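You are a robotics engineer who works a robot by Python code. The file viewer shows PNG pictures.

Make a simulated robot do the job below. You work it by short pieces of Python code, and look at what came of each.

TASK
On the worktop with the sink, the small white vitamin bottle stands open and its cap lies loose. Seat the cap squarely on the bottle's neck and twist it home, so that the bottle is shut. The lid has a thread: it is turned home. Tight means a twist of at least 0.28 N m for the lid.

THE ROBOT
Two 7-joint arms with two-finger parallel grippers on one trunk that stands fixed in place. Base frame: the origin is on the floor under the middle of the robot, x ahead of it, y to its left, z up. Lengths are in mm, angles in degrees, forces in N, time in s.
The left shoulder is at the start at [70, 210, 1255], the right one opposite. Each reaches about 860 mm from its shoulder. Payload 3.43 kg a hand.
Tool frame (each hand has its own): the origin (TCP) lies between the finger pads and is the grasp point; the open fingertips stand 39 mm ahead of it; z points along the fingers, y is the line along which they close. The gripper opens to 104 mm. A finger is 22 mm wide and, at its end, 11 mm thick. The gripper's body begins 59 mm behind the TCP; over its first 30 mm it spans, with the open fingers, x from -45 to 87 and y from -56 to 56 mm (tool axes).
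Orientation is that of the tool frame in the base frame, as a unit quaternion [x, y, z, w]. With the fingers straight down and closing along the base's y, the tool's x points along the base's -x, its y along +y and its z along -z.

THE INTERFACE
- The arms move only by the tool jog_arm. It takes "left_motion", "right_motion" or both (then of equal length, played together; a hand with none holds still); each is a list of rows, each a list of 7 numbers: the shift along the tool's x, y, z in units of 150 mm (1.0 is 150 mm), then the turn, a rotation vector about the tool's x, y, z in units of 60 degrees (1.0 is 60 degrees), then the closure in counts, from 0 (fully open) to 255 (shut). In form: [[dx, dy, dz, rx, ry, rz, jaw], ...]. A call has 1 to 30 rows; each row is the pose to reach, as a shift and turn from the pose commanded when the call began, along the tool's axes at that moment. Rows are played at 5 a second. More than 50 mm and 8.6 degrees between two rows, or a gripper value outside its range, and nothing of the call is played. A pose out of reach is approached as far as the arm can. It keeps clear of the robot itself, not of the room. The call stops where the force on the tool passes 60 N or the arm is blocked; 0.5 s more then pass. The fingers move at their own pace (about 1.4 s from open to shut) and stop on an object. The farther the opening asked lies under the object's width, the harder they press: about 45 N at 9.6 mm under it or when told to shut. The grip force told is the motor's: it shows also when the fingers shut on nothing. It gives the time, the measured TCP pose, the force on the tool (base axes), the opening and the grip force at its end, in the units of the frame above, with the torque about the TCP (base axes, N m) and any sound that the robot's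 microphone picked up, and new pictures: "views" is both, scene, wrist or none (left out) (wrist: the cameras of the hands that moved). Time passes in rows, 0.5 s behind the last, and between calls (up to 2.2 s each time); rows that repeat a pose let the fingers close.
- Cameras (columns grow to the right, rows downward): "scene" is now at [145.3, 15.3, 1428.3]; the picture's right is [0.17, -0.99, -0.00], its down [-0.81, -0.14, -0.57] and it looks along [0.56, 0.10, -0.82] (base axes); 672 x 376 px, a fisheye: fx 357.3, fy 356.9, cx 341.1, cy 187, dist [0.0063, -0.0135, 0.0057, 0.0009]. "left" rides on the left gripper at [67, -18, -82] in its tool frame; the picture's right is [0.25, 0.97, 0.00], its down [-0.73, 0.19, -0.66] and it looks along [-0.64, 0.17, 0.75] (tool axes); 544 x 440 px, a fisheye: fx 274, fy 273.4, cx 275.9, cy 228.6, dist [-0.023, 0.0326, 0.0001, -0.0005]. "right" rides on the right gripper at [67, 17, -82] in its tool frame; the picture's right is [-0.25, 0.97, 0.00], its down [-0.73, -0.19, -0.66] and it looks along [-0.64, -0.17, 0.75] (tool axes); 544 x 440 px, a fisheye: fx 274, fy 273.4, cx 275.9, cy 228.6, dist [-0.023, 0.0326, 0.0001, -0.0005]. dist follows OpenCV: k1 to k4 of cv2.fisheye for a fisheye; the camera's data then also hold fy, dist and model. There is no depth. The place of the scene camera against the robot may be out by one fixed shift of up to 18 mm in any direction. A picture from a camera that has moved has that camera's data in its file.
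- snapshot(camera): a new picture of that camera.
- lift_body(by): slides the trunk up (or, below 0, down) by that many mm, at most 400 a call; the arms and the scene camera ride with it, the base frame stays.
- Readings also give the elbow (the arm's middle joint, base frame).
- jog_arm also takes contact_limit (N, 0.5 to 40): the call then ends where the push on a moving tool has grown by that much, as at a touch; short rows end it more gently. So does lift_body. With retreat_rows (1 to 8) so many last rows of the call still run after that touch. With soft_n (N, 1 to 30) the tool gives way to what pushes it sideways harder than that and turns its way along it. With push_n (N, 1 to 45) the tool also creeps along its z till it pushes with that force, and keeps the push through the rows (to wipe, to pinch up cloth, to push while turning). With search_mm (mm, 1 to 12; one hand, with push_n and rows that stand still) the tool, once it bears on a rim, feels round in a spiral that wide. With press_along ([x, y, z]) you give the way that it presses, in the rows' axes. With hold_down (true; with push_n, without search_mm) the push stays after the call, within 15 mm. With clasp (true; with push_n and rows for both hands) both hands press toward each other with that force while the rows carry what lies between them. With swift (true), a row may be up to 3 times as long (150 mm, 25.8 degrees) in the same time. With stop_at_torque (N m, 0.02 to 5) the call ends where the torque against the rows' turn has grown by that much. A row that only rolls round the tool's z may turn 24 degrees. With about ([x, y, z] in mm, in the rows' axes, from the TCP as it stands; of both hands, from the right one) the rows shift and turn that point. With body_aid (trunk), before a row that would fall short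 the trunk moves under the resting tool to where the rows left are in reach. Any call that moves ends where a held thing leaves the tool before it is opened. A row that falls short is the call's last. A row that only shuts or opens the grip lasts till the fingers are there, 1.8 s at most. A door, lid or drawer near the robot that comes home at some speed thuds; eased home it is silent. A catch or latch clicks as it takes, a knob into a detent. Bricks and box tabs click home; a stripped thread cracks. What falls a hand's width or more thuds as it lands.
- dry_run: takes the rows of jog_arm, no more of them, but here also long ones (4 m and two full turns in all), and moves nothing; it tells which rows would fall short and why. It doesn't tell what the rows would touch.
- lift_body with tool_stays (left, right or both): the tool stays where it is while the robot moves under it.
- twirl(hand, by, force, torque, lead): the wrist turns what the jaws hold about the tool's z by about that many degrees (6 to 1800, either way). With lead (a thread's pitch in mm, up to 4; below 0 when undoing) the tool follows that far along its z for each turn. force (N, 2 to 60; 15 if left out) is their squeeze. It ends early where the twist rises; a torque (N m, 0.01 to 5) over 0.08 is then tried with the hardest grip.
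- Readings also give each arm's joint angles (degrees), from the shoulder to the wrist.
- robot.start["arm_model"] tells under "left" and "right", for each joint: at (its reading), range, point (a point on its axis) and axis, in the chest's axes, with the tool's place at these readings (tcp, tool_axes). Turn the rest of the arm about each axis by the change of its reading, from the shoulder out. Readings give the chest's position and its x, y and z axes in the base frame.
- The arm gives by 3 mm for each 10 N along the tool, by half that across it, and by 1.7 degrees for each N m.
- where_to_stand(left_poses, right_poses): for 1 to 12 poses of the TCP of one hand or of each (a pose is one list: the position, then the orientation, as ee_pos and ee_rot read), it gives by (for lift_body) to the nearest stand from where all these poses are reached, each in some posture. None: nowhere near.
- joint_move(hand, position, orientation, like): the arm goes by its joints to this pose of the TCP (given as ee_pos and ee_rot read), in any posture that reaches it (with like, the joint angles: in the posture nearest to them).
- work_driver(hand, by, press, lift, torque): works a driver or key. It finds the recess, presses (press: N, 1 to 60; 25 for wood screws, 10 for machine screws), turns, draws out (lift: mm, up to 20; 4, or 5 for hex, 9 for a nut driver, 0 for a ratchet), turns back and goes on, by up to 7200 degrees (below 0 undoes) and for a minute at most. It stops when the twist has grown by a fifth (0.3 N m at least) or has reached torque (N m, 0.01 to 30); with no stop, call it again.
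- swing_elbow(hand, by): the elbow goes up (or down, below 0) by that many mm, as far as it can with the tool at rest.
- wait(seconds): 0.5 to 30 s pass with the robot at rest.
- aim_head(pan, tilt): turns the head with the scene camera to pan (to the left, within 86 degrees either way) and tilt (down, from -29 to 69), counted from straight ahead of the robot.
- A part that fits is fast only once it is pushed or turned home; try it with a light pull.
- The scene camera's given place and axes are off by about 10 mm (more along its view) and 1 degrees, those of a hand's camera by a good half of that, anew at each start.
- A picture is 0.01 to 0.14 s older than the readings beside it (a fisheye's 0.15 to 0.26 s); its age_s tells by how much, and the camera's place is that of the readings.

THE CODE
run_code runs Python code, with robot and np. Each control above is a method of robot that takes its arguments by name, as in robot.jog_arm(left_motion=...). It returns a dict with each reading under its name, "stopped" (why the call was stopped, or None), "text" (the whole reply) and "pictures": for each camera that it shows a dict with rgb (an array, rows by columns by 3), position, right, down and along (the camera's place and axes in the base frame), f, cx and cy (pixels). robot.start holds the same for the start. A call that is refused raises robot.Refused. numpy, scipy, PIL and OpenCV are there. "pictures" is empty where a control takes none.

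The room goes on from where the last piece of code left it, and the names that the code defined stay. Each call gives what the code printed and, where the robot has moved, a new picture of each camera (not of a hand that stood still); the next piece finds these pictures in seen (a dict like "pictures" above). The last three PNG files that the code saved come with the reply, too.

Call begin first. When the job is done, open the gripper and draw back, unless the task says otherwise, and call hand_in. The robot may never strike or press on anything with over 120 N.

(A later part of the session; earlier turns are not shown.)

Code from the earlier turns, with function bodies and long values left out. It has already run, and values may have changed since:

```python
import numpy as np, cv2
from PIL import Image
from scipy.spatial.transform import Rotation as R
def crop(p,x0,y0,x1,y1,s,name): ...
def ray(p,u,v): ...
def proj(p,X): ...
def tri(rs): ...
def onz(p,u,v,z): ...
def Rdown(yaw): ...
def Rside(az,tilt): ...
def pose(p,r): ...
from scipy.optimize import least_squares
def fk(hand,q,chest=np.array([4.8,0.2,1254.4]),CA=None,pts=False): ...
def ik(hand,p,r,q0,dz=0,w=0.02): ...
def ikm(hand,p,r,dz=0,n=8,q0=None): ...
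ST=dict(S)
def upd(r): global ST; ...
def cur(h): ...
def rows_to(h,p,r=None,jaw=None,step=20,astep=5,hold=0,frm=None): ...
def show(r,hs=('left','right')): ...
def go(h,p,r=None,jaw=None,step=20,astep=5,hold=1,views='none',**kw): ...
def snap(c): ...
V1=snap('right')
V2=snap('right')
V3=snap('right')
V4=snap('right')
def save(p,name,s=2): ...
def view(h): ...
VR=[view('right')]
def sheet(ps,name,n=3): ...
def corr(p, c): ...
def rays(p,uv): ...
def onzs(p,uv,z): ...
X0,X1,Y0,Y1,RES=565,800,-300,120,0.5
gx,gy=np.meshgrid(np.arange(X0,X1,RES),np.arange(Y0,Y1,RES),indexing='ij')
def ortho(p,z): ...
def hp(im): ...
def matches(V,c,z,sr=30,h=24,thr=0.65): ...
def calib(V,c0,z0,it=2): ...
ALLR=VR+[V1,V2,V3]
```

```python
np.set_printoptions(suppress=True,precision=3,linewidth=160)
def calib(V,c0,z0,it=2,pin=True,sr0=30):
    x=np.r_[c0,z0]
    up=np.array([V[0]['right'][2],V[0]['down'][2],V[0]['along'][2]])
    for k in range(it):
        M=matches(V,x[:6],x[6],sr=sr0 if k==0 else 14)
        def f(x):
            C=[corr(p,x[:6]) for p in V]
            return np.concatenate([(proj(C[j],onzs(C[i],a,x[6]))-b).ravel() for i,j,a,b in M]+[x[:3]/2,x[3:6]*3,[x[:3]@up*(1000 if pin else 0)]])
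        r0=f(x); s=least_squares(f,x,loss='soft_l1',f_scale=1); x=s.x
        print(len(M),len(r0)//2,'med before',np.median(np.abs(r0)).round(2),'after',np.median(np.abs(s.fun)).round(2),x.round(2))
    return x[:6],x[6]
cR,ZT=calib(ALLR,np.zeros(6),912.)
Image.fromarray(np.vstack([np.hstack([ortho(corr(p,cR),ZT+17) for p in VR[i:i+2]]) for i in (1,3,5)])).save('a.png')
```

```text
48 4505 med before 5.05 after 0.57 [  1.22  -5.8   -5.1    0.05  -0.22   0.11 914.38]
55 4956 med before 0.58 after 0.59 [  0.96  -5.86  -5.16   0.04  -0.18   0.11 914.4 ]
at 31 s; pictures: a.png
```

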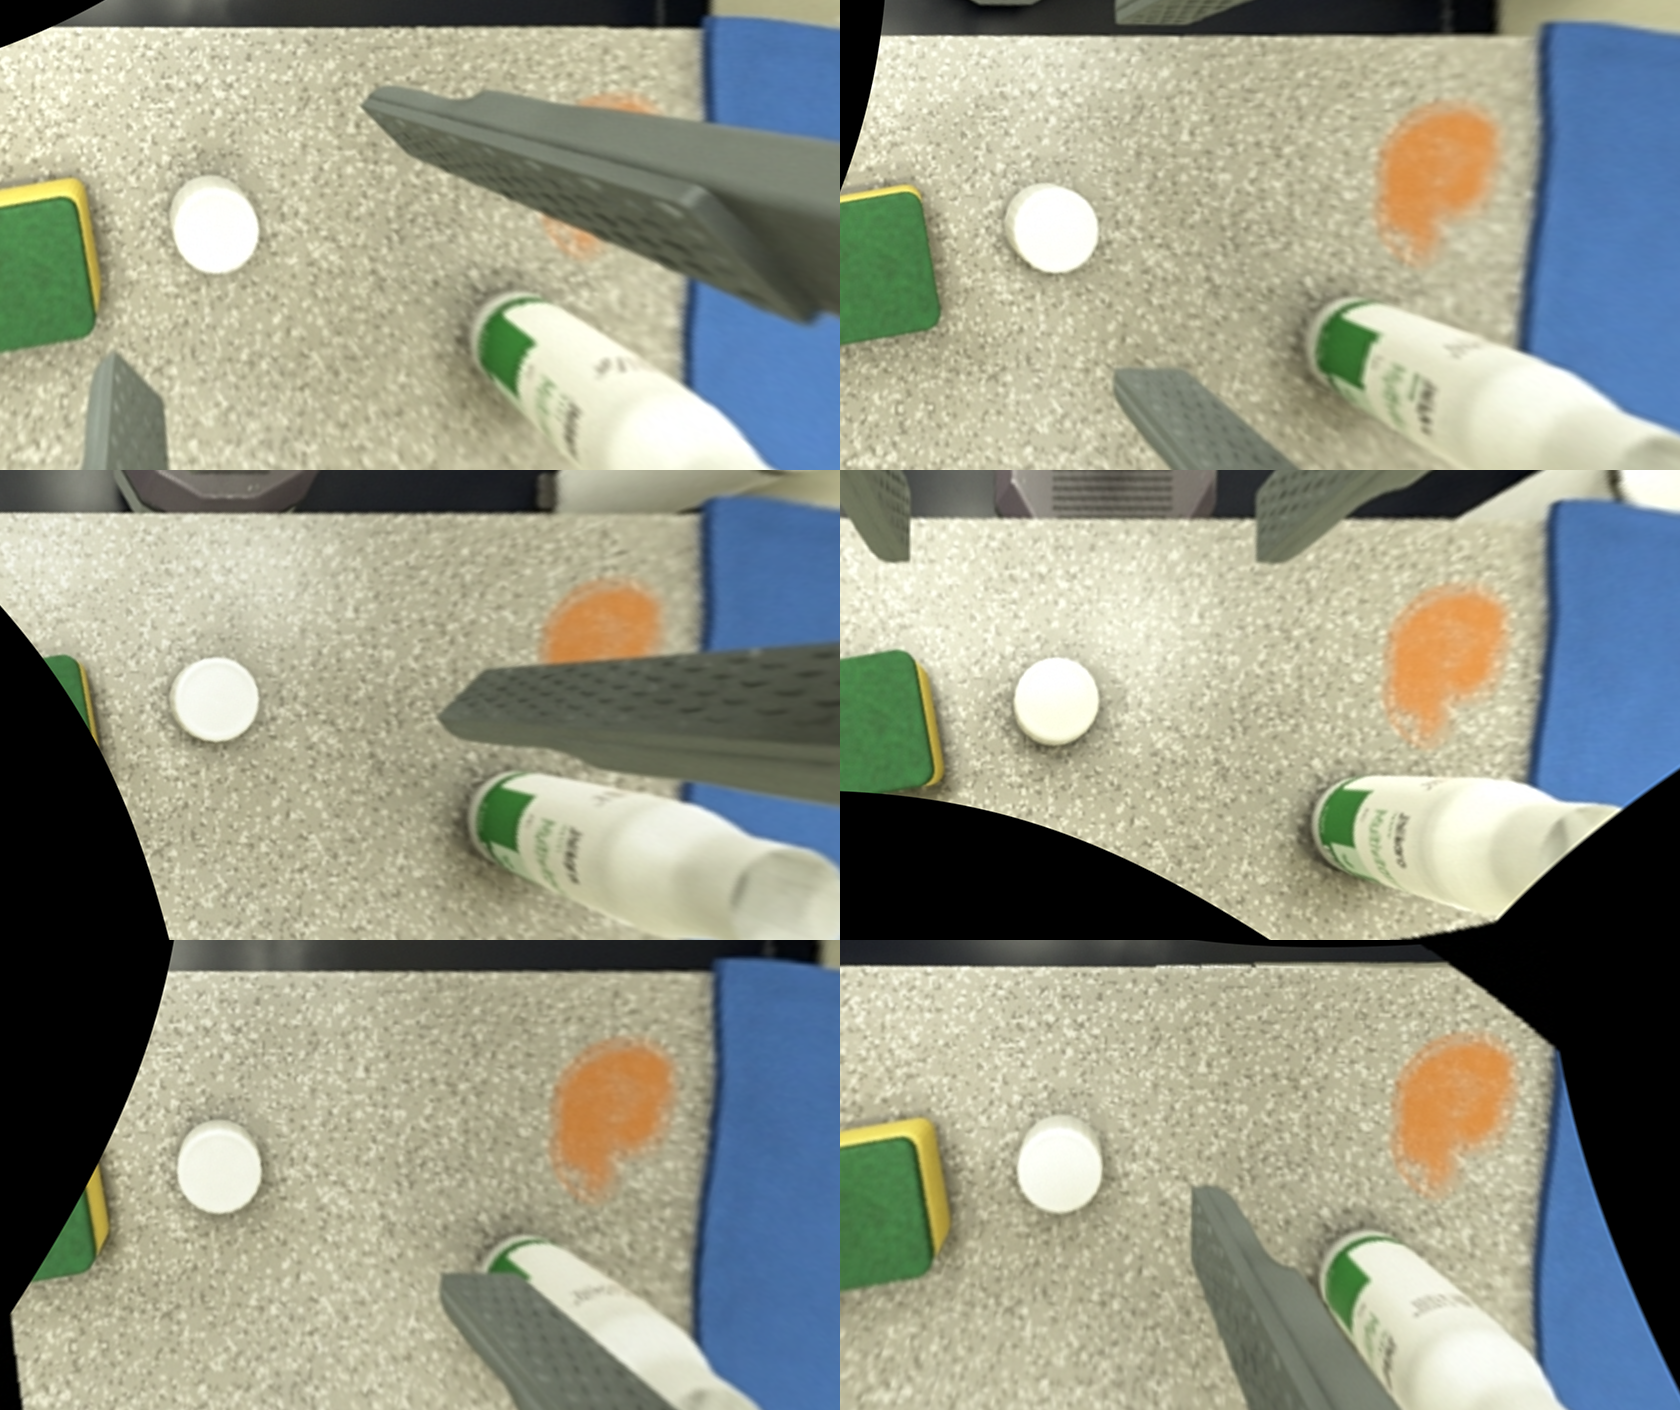

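```python
CR=[corr(p,cR) for p in ALLR]
print(tri([ray(CR[9],707/2,492/2),ray(CR[10],722/2,690/2),ray(CR[7],394,302),ray(CR[6],504,1110-880),ray(CR[3],85,706-440),ray(CR[2],1320-1088,342),ray(CR[1],915-544,331)]))
def circ(c,r,z,n=60):
    t=np.linspace(0,2*np.pi,n); return np.stack([c[0]+r*np.cos(t),c[1]+r*np.sin(t),np.full(n,z)],1)
def over(p,curves,ctr,half=60,s=5):
    u,v=proj(p,np.array(ctr,float))[0]; x0=int(u-half);y0=int(v-half)
    im=np.array(Image.fromarray(p['rgb']).crop((x0,y0,x0+2*half,y0+2*half)).resize((2*half*s,2*half*s),Image.BICUBIC))
    for cu in curves:
        for a in (proj(p,cu)-[x0,y0]+0.5)*s-0.5: cv2.circle(im,(int(round(a[0])),int(round(a[1]))),1,(255,0,0),-1)
    return im
def grid(ims,name,n=3):
    ims=list(ims)
    while len(ims)%n: ims.append(np.zeros_like(ims[0]))
    Image.fromarray(np.vstack([np.hstack(ims[i:i+n]) for i in range(0,len(ims),n)])).save(name)
B,_=tri([ray(CR[9],707/2,492/2),ray(CR[10],722/2,690/2),ray(CR[7],394,302),ray(CR[6],504,1110-880),ray(CR[3],85,706-440),ray(CR[2],1320-1088,342),ray(CR[1],915-544,331)])
grid([over(CR[i],[circ(B,19,B[2]),circ(B,27,ZT+3),circ(B,27,ZT+62)],(B[0],B[1],ZT+50),half=65,s=4) for i in (9,10,7,6,3,2)],'a.png')
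```

```text
(array([ 742.179,  -27.205, 1001.069]), [np.float64(1.041422386459514), np.float64(0.5402181341328977), np.float64(1.0708691734904618), np.float64(2.5570646140019053), np.float64(2.5391659600969607), np.float64(0.9784236885637948), np.float64(2.0080341289952783)])
at 31 s; pictures: a.png
```

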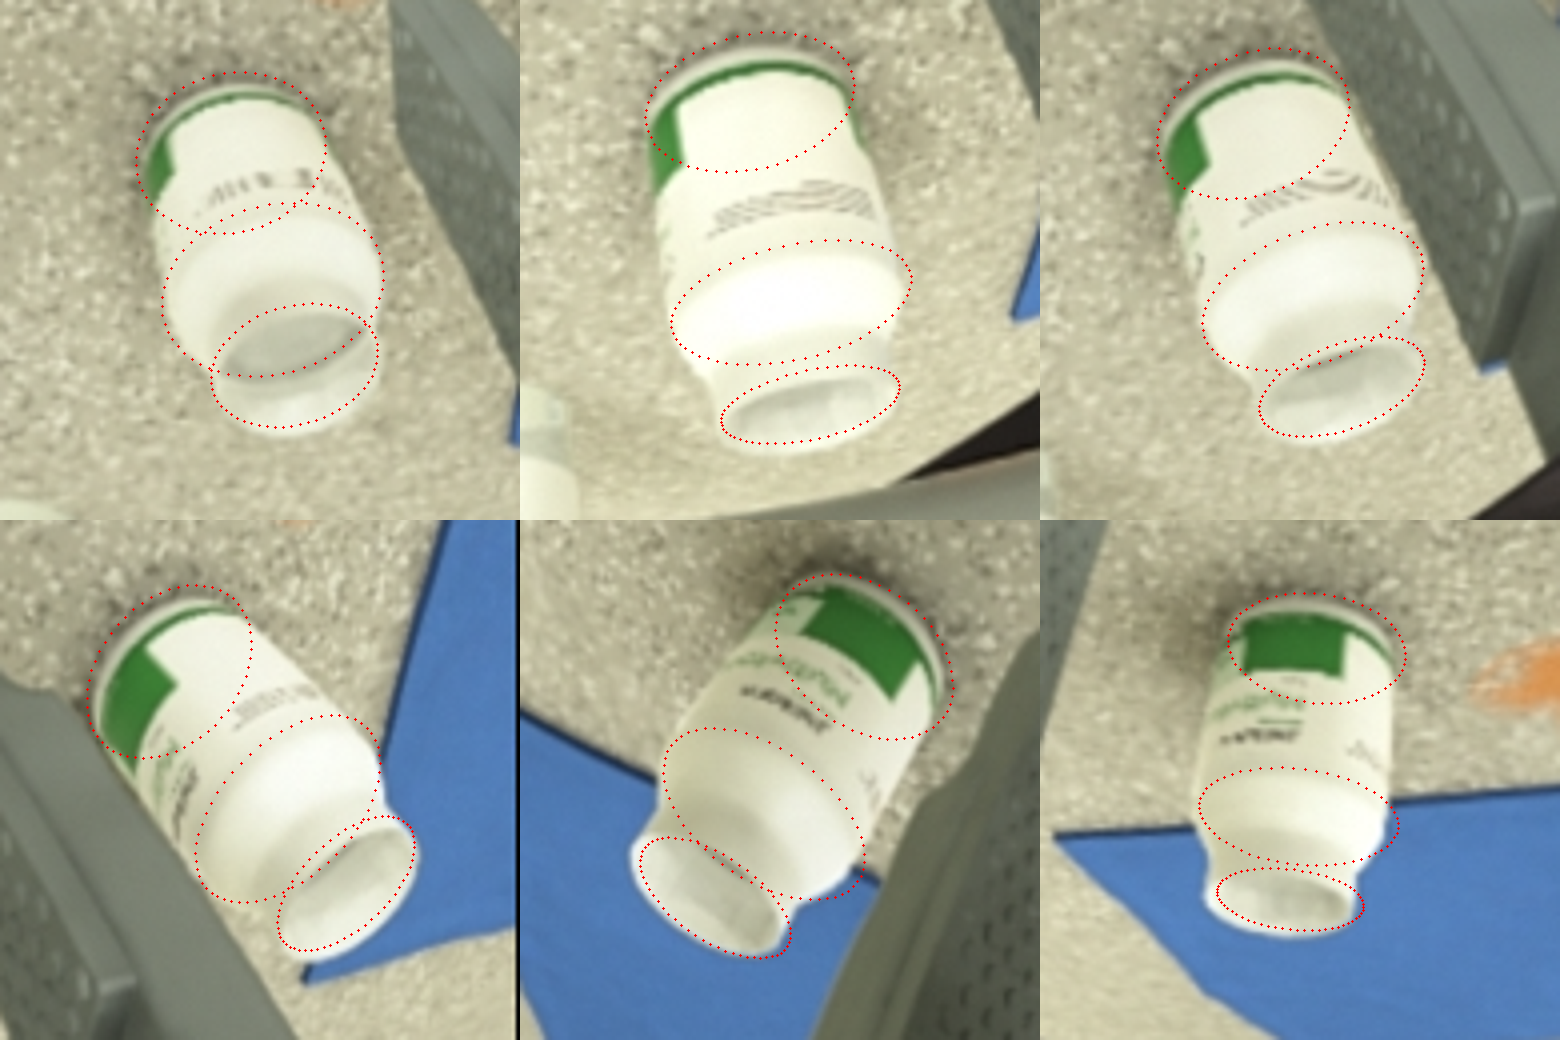

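```python
B0=np.array([744,-27.]); CAP=np.array([680,-191.])
go('right',(600,-290,1100),Rdown(60),astep=8)
RL=Rside(-30,12)
q,e=ik('left',np.array([570,110,1100.]),RL,np.array([62,19,-96,94,21,-39,-116.]));print(q,e)
for p in [(650,28,1020),(735,-22,960),(625,-85,960)]:
    for dz in (0,-60): print(p,dz,*ik('left',np.array(p,float),RL,q,dz))
r=upd(robot.joint_move(hand='left',position=[570,110,1100.],orientation=[float(a) for a in RL.as_quat()],like=[float(a) for a in q])); show(r); print(r['left_elbow'])
```

```text
t 33.3 stopped: None
  right [598.8, -290.9, 1098.5] z [-0.004  0.007 -1.   ] x [-0.498 -0.867 -0.004] F [0.5, -0.5, 0.3] T [0.01, 0.01, -0.01] w 104.2 g 0.1 q [121.4, 25.8, -135.3, 72.2, -69.3, 35.9, 71.5]
[  72.   55.  -94.  127.   10.  -43. -105.] 0.0
(650, 28, 1020) 0 [  66.   34.  -96.  101.   18.  -36. -110.] 0.0
(650, 28, 1020) -60 [  73.   36.  -93.  107.    7.  -41. -102.] 0.0
(735, -22, 960) 0 [  64.   18.  -96.   69.   16.  -22. -105.] 0.0
(735, -22, 960) -60 [  69.   21.  -94.   77.   10.  -27. -102.] 0.0
(625, -85, 960) 0 [  60.   16. -102.   90.   31.  -42. -118.] 0.0
(625, -85, 960) -60 [  66.   19.  -99.   98.   23.  -48. -114.] 0.0
t 38.8 stopped: None
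  left [571.3, 110.9, 1099.6] z [ 0.845 -0.492 -0.209] x [ 0.182 -0.102  0.978] F [0.7, 0.4, 0.3] T [-0.01, 0.01, -0.04] w 104.0 g 0.0 q [70.9, 55.1, -92.4, 127.6, 9.8, -42.5, -105.9]
  right [598.3, -290.5, 1098.2] z [-0.004  0.002 -1.   ] x [-0.498 -0.867 -0.   ] F [-0.4, 0.5, -1.1] T [-0.01, 0.05, 0.03] w 104.2 g 0.0 q [121.4, 25.9, -135.4, 72.4, -69.1, 35.8, 71.8]
[282.9, 482.7, 1178.6]
at 39 s; pictures: scene, right, left
```

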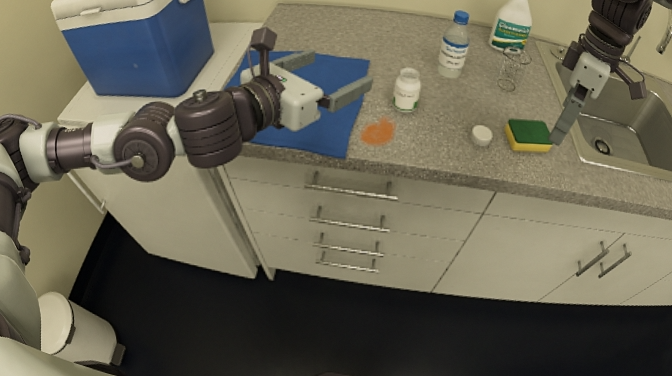

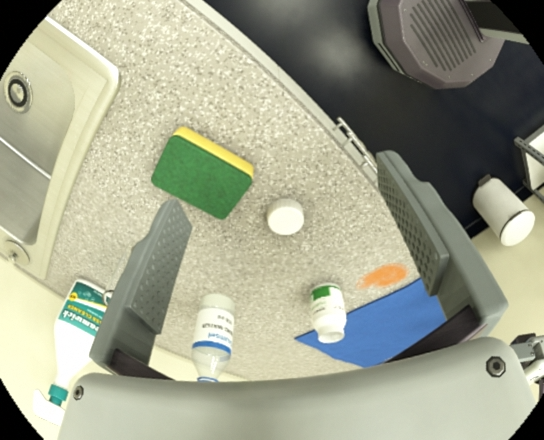

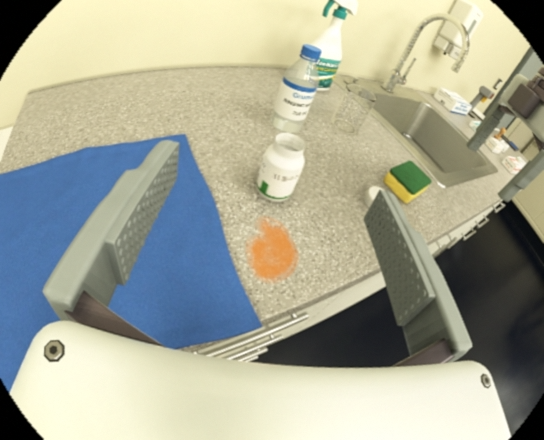

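```python
print(robot.dry_run(right_motion=rows_to('right',(680,-191,955),Rdown(90)))['text'])
go('right',(675,-191,1020),Rdown(90),jaw=95,hold=2)
print(robot.dry_run(right_motion=rows_to('right',(680,-191,953),Rdown(90)))['text'])
go('right',(680,-191,985),Rdown(90),hold=2)
v=view('right'); c=corr(v,cR)
Image.fromarray(over(c,[circ(CAP,21.5,ZT+17),circ(CAP,21.5,ZT)],(680,-191,ZT+10),half=80,s=5)).save('a.png')
```

```text
every row is in reach
t 41.9 stopped: None
  right [676.3, -191.1, 1019.1] z [ 0.003  0.    -1.   ] x [ 0. -1.  0.] F [-0.7, 0.3, 0.1] T [0.0, -0.02, 0.01] w 64.8 g 0.1 q [103.5, 3.4, -141.4, 39.0, -64.0, 46.7, 40.7]
every row is in reach
t 43.0 stopped: None
  right [681.2, -191.2, 985.8] z [ 0.003 -0.    -1.   ] x [-0.003 -1.    -0.   ] F [0.3, -0.3, -0.2] T [-0.03, 0.0, 0.03] w 64.8 g 0.0 q [99.0, 1.9, -143.6, 34.5, -61.0, 47.6, 41.4]
at 44 s; pictures: scene, right, a.png
```

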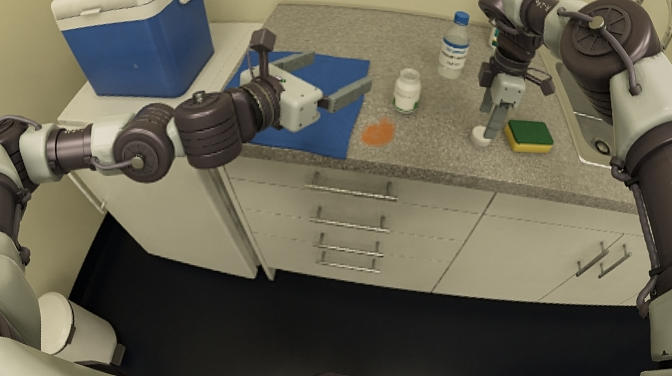

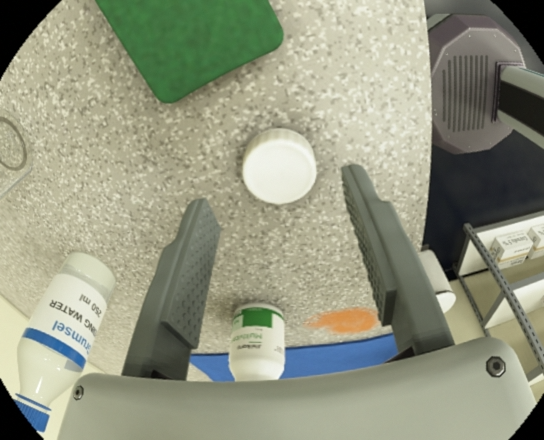

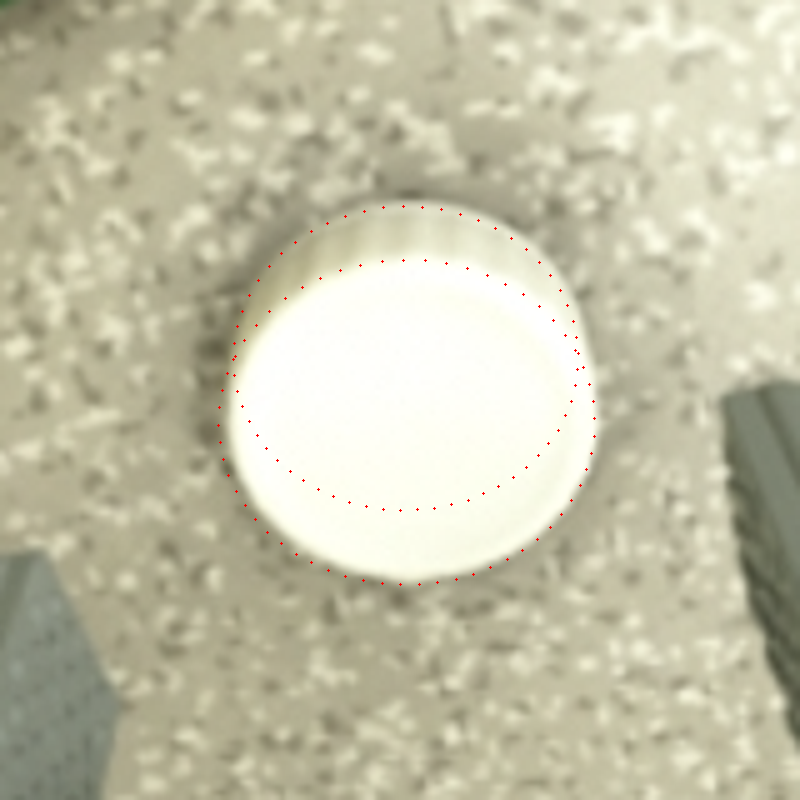

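```python
CAP=np.array([679.6,-191.6])
go('right',(*CAP,968),Rdown(90),step=6,hold=1)
r=go('right',(*CAP,940),Rdown(90),step=1.5,hold=0,contact_limit=3)
print(r['text'])
```

```text
t 44.6 stopped: None
  right [679.9, -192.7, 967.8] z [ 0.  0. -1.] x [ 0. -1. -0.] F [-0.1, 0.4, 0.4] T [-0.01, 0.03, 0.02] w 64.8 g 0.0 q [97.3, 2.5, -142.4, 34.8, -60.2, 45.5, 41.6]
t 49.1 stopped: stopped in row 19 (right hand): the force on the tool changed by as much as was asked; the commanded pose now lies on the row's line, as far along as the tool got
  right [679.5, -191.7, 941.6] z [ 0.  0. -1.] x [ 0. -1. -0.] F [0.8, -0.2, 0.0] T [-0.01, -0.03, -0.01] w 64.8 g 0.1 q [94.2, 1.8, -143.1, 32.4, -58.3, 45.1, 42.3]
time_s: 49.1
left_ee_pos: [571.4, 111.5, 1099.3]
left_ee_rot: [0.751, -0.2, 0.607, 0.165]
left_wrist_force: [0.1, 0.2, 0.6]
left_torque: [0.03, 0.03, 0.0]
left_width: 104.0
left_gripper_force: 0.1
left_joint angles: [70.6, 55.1, -92.4, 127.6, 10.1, -42.4, -106.2]
left_elbow: [285.8, 485.2, 1179.0]
right_ee_pos: [679.5, -191.7, 941.6]
right_ee_rot: [-0.707, 0.707, 0.0, 0.0]
right_wrist_force: [0.8, -0.2, 0.0]
right_torque: [-0.01, -0.03, -0.01]
right_width: 64.8
right_gripper_force: 0.1
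right_joint angles: [94.2, 1.8, -143.1, 32.4, -58.3, 45.1, 42.3]
right_elbow: [424.6, -201.2, 1256.9]
right joints allow a turn about the tool's z of: [140.0, -220.0]
trunk travel left (down, up): [-752.0, 188.0]
chest position: [6.7, 1.4, 1257.2]
chest axes: [[1.0, 0.0, -0.0046], [0.0, 1.0, -0.0009], [0.0046, 0.0009, 1.0]]
head pan, tilt: [9.8, 54.9]
stopped in row 19 (right hand): the force on the tool changed by as much as was asked; the commanded pose now lies on the row's line, as far along as the tool got
at 49 s; pictures: scene, right
```

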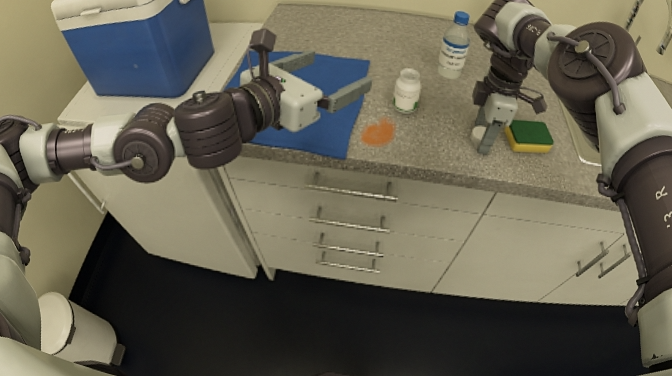

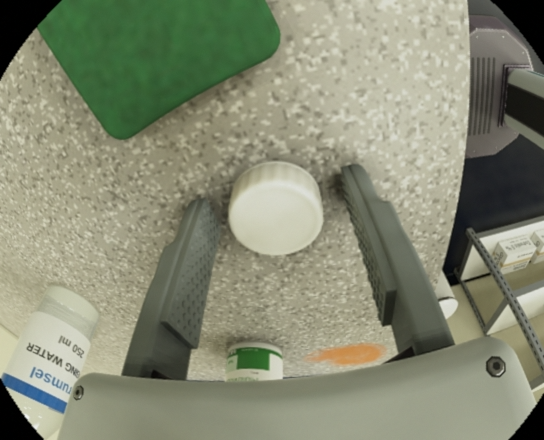

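```python
v0=view('right')
r=go('right',(*CAP,940.4),Rdown(90),step=0.4,hold=3,contact_limit=6)
r=go('right',(*CAP,943.5),Rdown(90),step=2,hold=1)
def fingers(v,w,zt=39):
    out=[]
    for s in (-1,1):
        pts=[]
        for a,b in [((-11,0,zt),(11,0,zt)),((-11,0,zt),(-11,0,zt-50)),((11,0,zt),(11,0,zt-50)),((11,0,zt),(11,11,zt))]:
            for t in np.linspace(0,1,14):
                q=np.array(a)*(1-t)+np.array(b)*t; pts.append([q[0],s*(w/2+q[1]),q[2]])
        out.append(v['tcp']+v['rot'].apply(np.array(pts)))
    return out
ims=[]
for v,w in ((v0,64.8),(VR[2],104.2)):
  for cc in (np.zeros(6),cR):
    c=corr(v,cc); ims.append(over(c,fingers(v,w),v['tcp']+v['rot'].apply([0,0,20]),half=140,s=3))
grid(ims,'a.png',2)
```

```text
t 51.6 stopped: None
  right [679.4, -191.7, 942.0] z [ 0.001 -0.001 -1.   ] x [-0.003 -1.     0.001] F [-0.3, 1.0, 2.9] T [-0.02, 0.09, -0.03] w 64.8 g 0.0 q [94.0, 1.7, -143.5, 32.1, -58.1, 45.6, 42.2]
t 52.1 stopped: None
  right [680.1, -192.3, 943.2] z [-0.    -0.003 -1.   ] x [-0.003 -1.     0.003] F [-0.1, 0.3, 0.5] T [0.02, -0.03, 0.02] w 64.8 g 0.1 q [93.8, 1.0, -144.8, 30.9, -57.6, 47.0, 42.5]
at 52 s; pictures: scene, a.png
```

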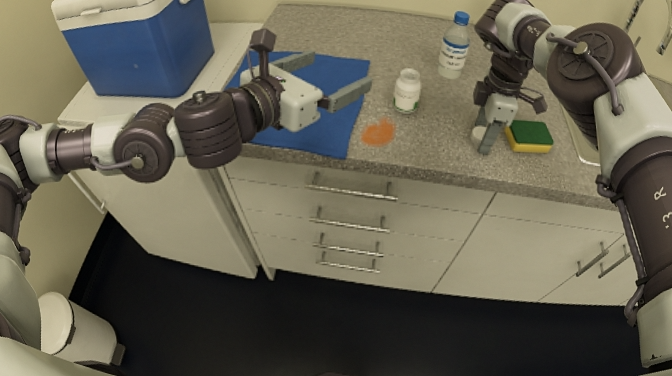

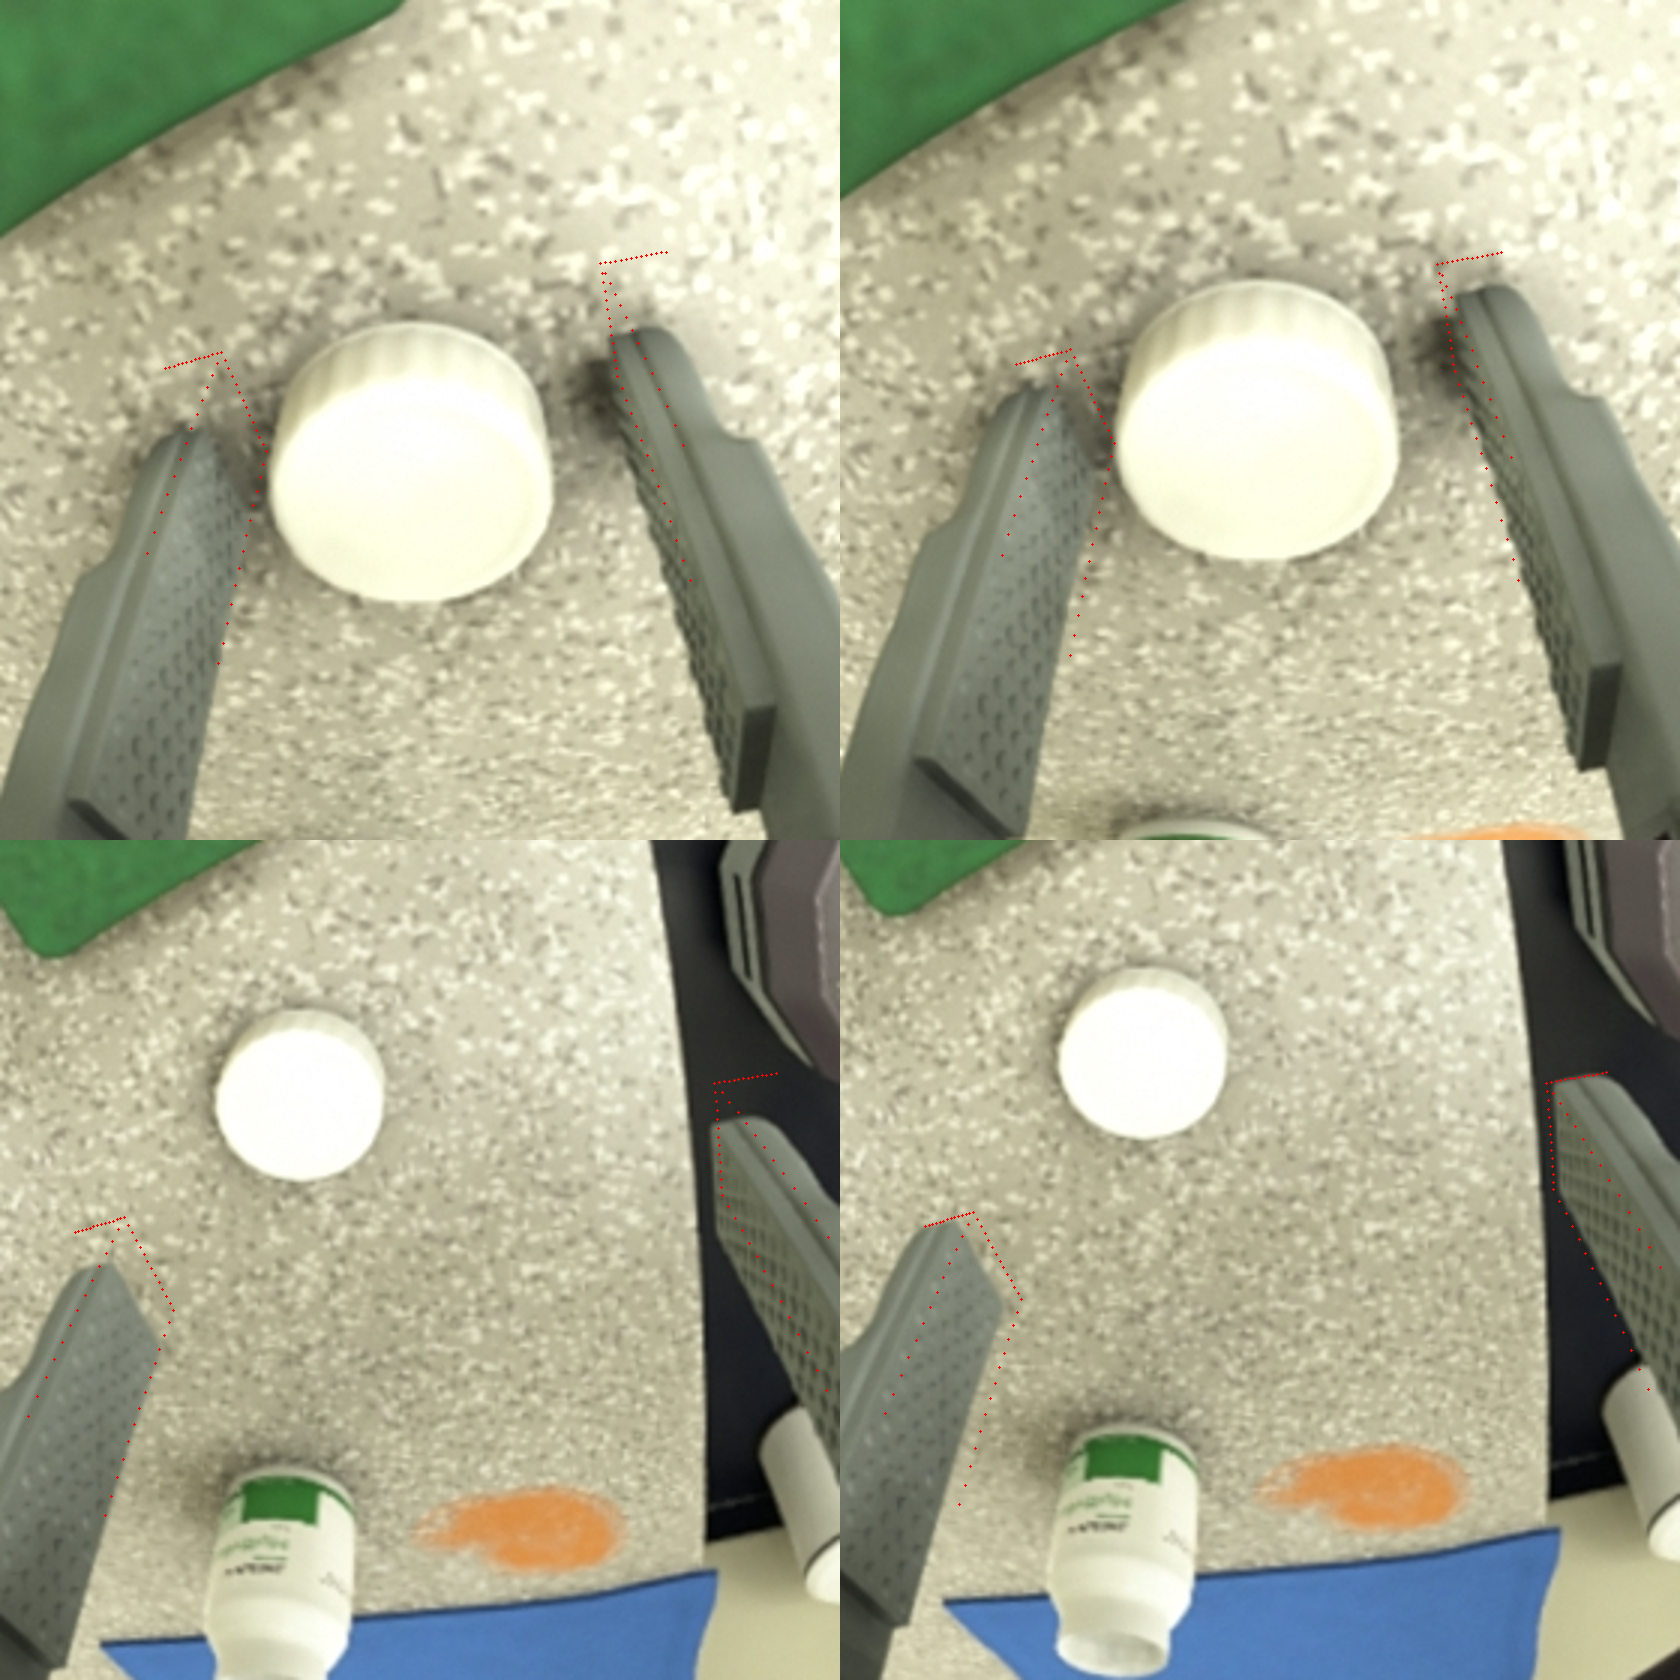

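```python
r=go('right',(*CAP,943.5),Rdown(90),jaw=134,hold=3)
r=go('right',(*CAP,928),Rdown(90),step=0.8,hold=0,contact_limit=3)
v1=view('right'); show(ST,('right',))
w=ST['right_width']; zt=v1['tcp'][2]-ZT
print(w,zt)
c=corr(v1,cR)
Image.fromarray(over(c,fingers(v1,w,zt)+[circ(CAP,21.3,ZT+17),circ(CAP,21.3,ZT)],(680,-191,ZT+10),half=100,s=5)).save('a.png')
```

```text
t 53.0 stopped: None
  right [681.3, -191.1, 944.1] z [-0.003  0.    -1.   ] x [ 0. -1.  0.] F [0.0, -0.1, -0.4] T [0.04, 0.0, 0.0] w 48.9 g 0.0 q [93.9, 1.0, -144.8, 31.1, -57.8, 47.0, 42.5]
t 55.1 stopped: stopped in row 8 (right hand): the force on the tool changed by as much as was asked; the commanded pose now lies on the row's line, as far along as the tool got
  right [680.5, -191.2, 939.6] z [-0.003  0.    -1.   ] x [ 0. -1.  0.] F [0.2, 0.0, 0.0] T [-0.01, 0.0, -0.01] w 48.9 g 0.2 q [93.4, 0.8, -145.1, 30.5, -57.4, 47.2, 42.6]
t 55.6 stopped: None
  right [680.5, -191.2, 939.6] z [-0.003  0.    -1.   ] x [ 0. -1.  0.] F [0.7, 0.2, 0.3] T [-0.01, -0.06, -0.01] w 48.9 g 0.0 q [93.4, 0.8, -145.2, 30.5, -57.4, 47.2, 42.6]
48.9 25.197231670885685
at 56 s; pictures: scene, right, a.png
```

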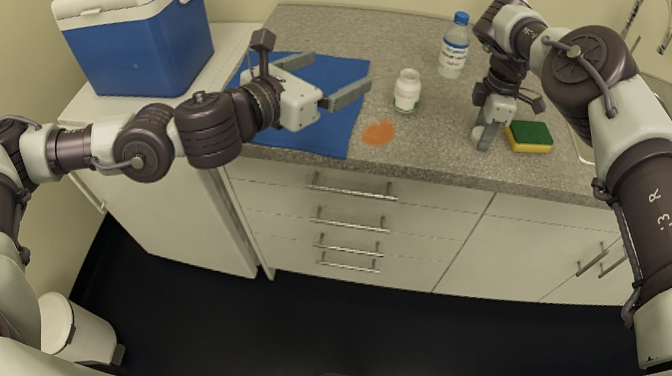

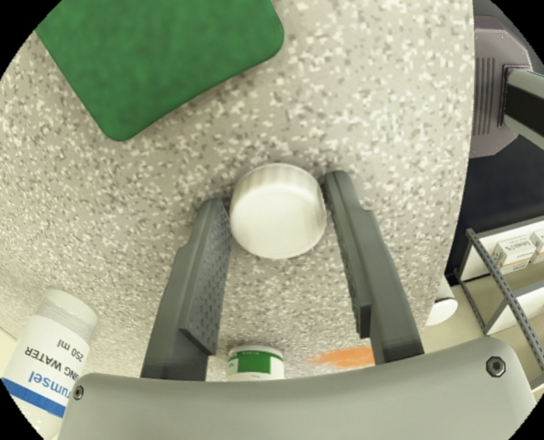

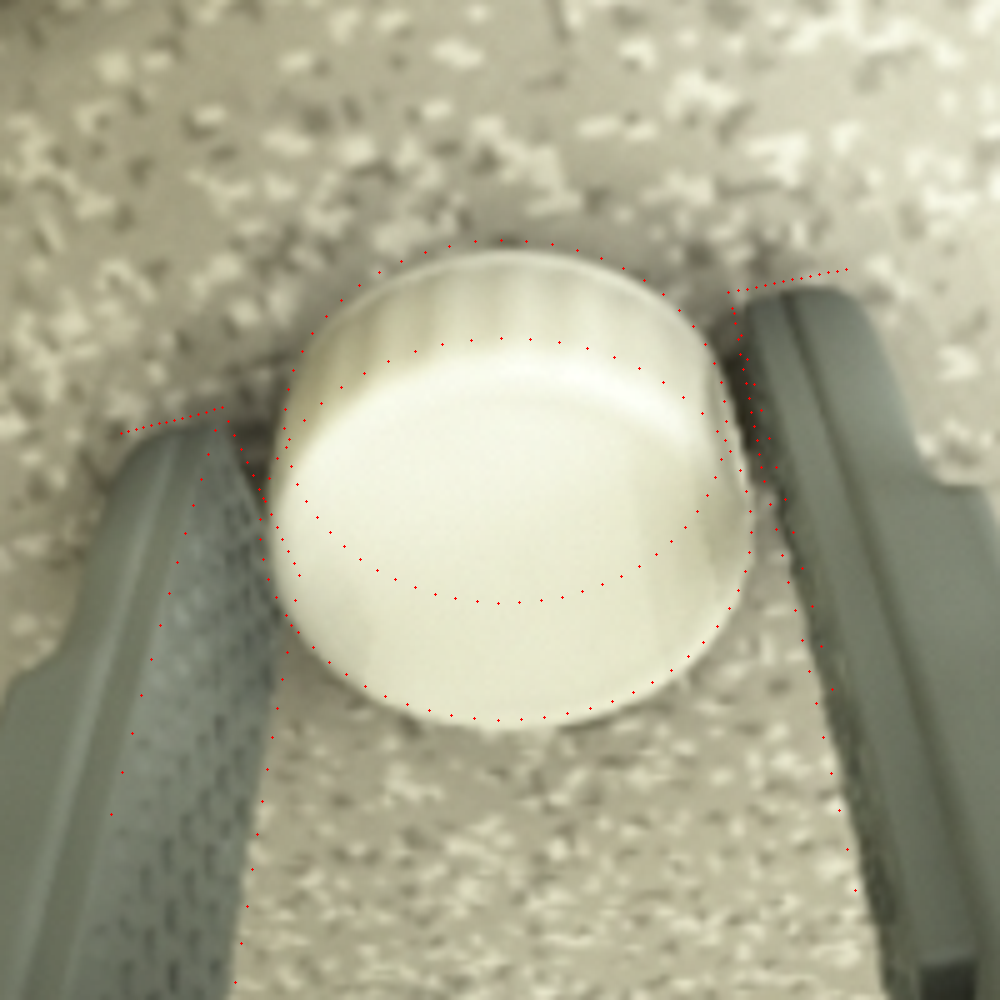

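```python
r=go('right',(679.8,-191.0,940.5),Rdown(90),hold=1)
r=go('right',cur('right')[0],None,jaw=166,hold=4)
vg=view('right'); GZ=vg['tcp'][2]-ZT; print('TCP over cap bottom',GZ)
r=go('right',(675,-191,990),Rdown(90),step=8,hold=1)
r=go('right',(620,-270,1080),Rdown(90),step=15,hold=1)
vh=view('right')
def tcirc(v,c,r,z):
    return v['tcp']+v['rot'].apply(circ(c,r,z))
grid([over(corr(v,cR),[tcirc(v,(0,0),21.3,GZ),tcirc(v,(0,0),21.3,GZ-17)],v['tcp']+v['rot'].apply([0,0,18]),half=80,s=5) for v in (vg,vh)],'a.png',2)
```

```text
t 56.7 stopped: None
  right [678.2, -191.4, 941.0] z [ 0.001 -0.004 -1.   ] x [-0.    -1.     0.004] F [0.4, 0.9, -0.6] T [0.0, 0.01, 0.02] w 48.9 g 0.0 q [94.0, 1.9, -142.5, 32.6, -58.4, 44.3, 42.1]
t 58.3 stopped: None
  right [679.2, -192.0, 940.6] z [-0.001  0.004 -1.   ] x [ 0.003 -1.    -0.004] F [-0.5, -0.5, 0.5] T [0.01, 0.0, 0.0] w 43.6 g 26.1 q [93.9, 1.8, -143.1, 32.0, -58.2, 45.4, 42.0]
TCP over cap bottom 26.197231670885685
t 60.6 stopped: None
  right [674.0, -189.3, 989.9] z [ 0.001 -0.004 -1.   ] x [ 0.003 -1.     0.004] F [0.4, 0.2, -0.1] T [0.01, 0.0, 0.02] w 43.6 g 26.4 q [100.2, 3.5, -139.7, 38.1, -63.4, 43.7, 40.7]
t 63.6 stopped: None
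  right [620.0, -270.8, 1080.4] z [ 0.001  0.007 -1.   ] x [ 0.003 -1.    -0.007] F [1.0, 0.1, -0.6] T [0.0, 0.03, -0.05] w 43.6 g 26.5 q [114.8, 22.9, -128.2, 63.6, -74.6, 32.6, 37.4]
at 64 s; pictures: scene, right, a.png
```

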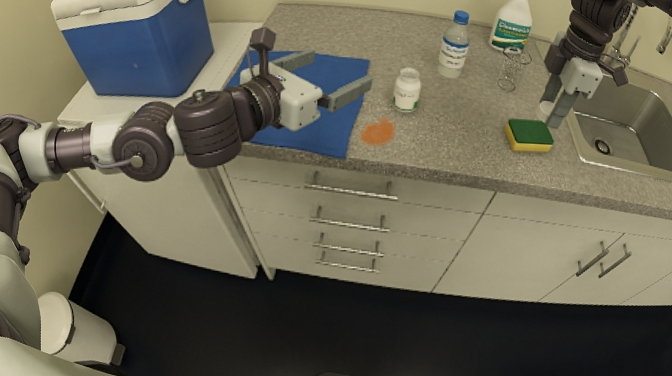

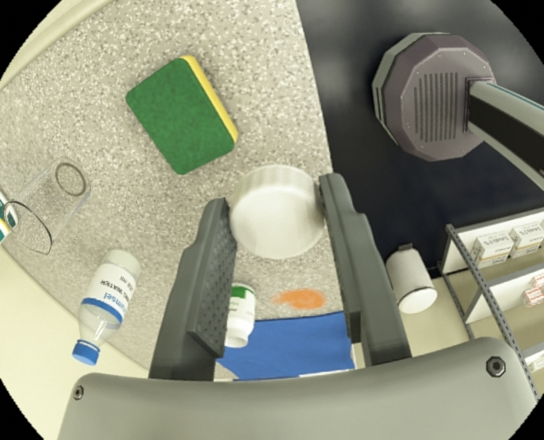

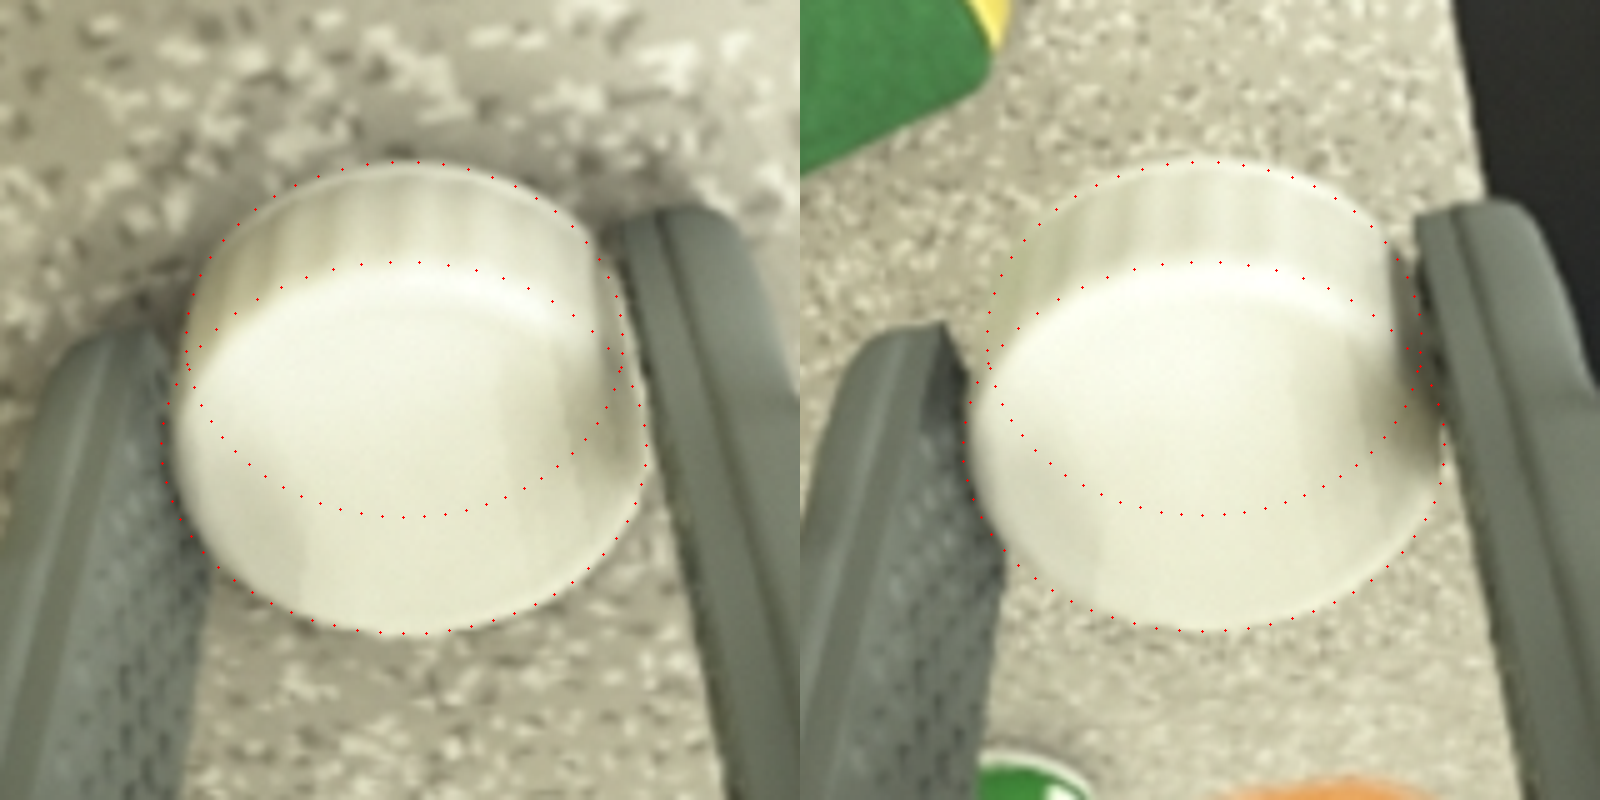

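```python
zL=RL.apply([0,0,1.]); ZTT=912.5
GL=np.array([*B0,ZTT+40.5])-12*zL; print(GL)
go('left',GL-80*zL+[0,0,50],RL,step=15,jaw=40)
r=go('left',GL-70*zL+[0,0,3],RL,step=6,contact_limit=6)
vl=view('left'); print(ST['left_elbow'])
Image.fromarray(over(vl,[circ(B0,19.5,1000),circ(B0,26.5,ZTT+3),circ(B0,26.5,ZTT+60)]+fingers(vl,ST['left_width'],33),(*B0,950),half=150,s=3)).save('a.png')
```

```text
[733.835 -21.131 955.495]
t 66.9 stopped: None
  left [664.2, 16.6, 1023.8] z [ 0.845 -0.492 -0.209] x [ 0.182 -0.102  0.978] F [0.3, 0.5, 0.1] T [0.01, 0.03, 0.01] w 88.1 g 0.1 q [65.7, 32.6, -93.4, 99.1, 15.2, -35.9, -109.5]
t 70.0 stopped: None
  left [673.5, 14.8, 973.4] z [ 0.85  -0.484 -0.208] x [ 0.177 -0.11   0.978] F [-0.2, 0.3, 0.2] T [0.01, -0.03, 0.01] w 88.1 g 0.0 q [61.2, 29.0, -95.2, 90.4, 20.7, -30.7, -112.9]
[354.0, 356.4, 1097.2]
at 71 s; pictures: scene, left, a.png
```

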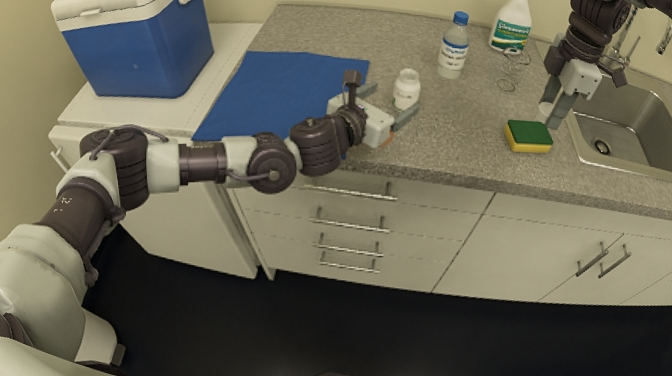

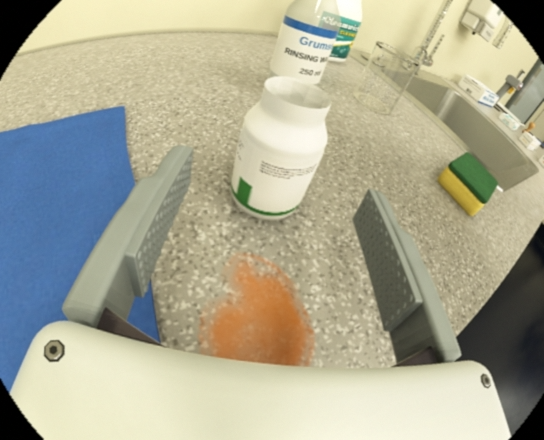

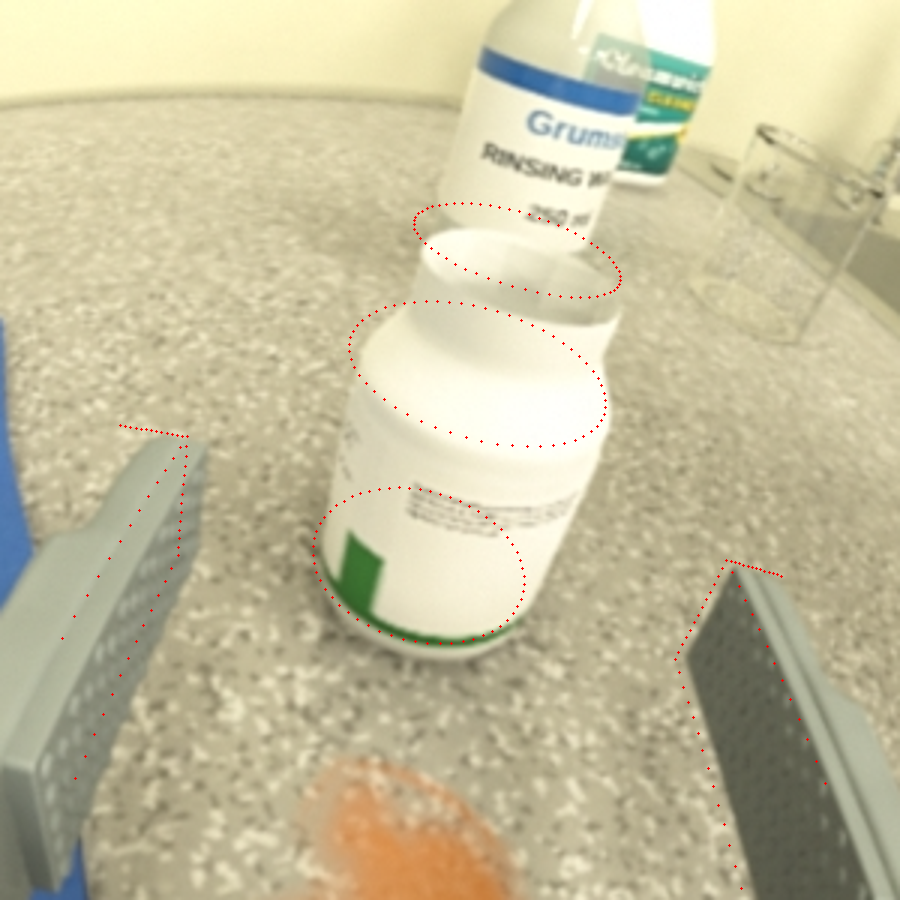

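```python
r=go('left',GL,RL,step=5,contact_limit=4)
vl2=view('left')
Image.fromarray(over(vl2,[circ(B0,19.5,998),circ(B0,26.5,ZTT+3),circ(B0,26.5,ZTT+58)]+fingers(vl2,ST['left_width'],33),(*B0,965),half=170,s=3)).save('a.png')
```

```text
t 73.9 stopped: None
  left [735.7, -25.1, 955.7] z [ 0.845 -0.494 -0.207] x [ 0.179 -0.104  0.978] F [0.1, 0.1, 0.3] T [0.01, 0.02, -0.03] w 88.1 g 0.0 q [61.8, 17.7, -93.1, 69.3, 16.2, -20.9, -108.0]
at 74 s; pictures: scene, left, a.png
```

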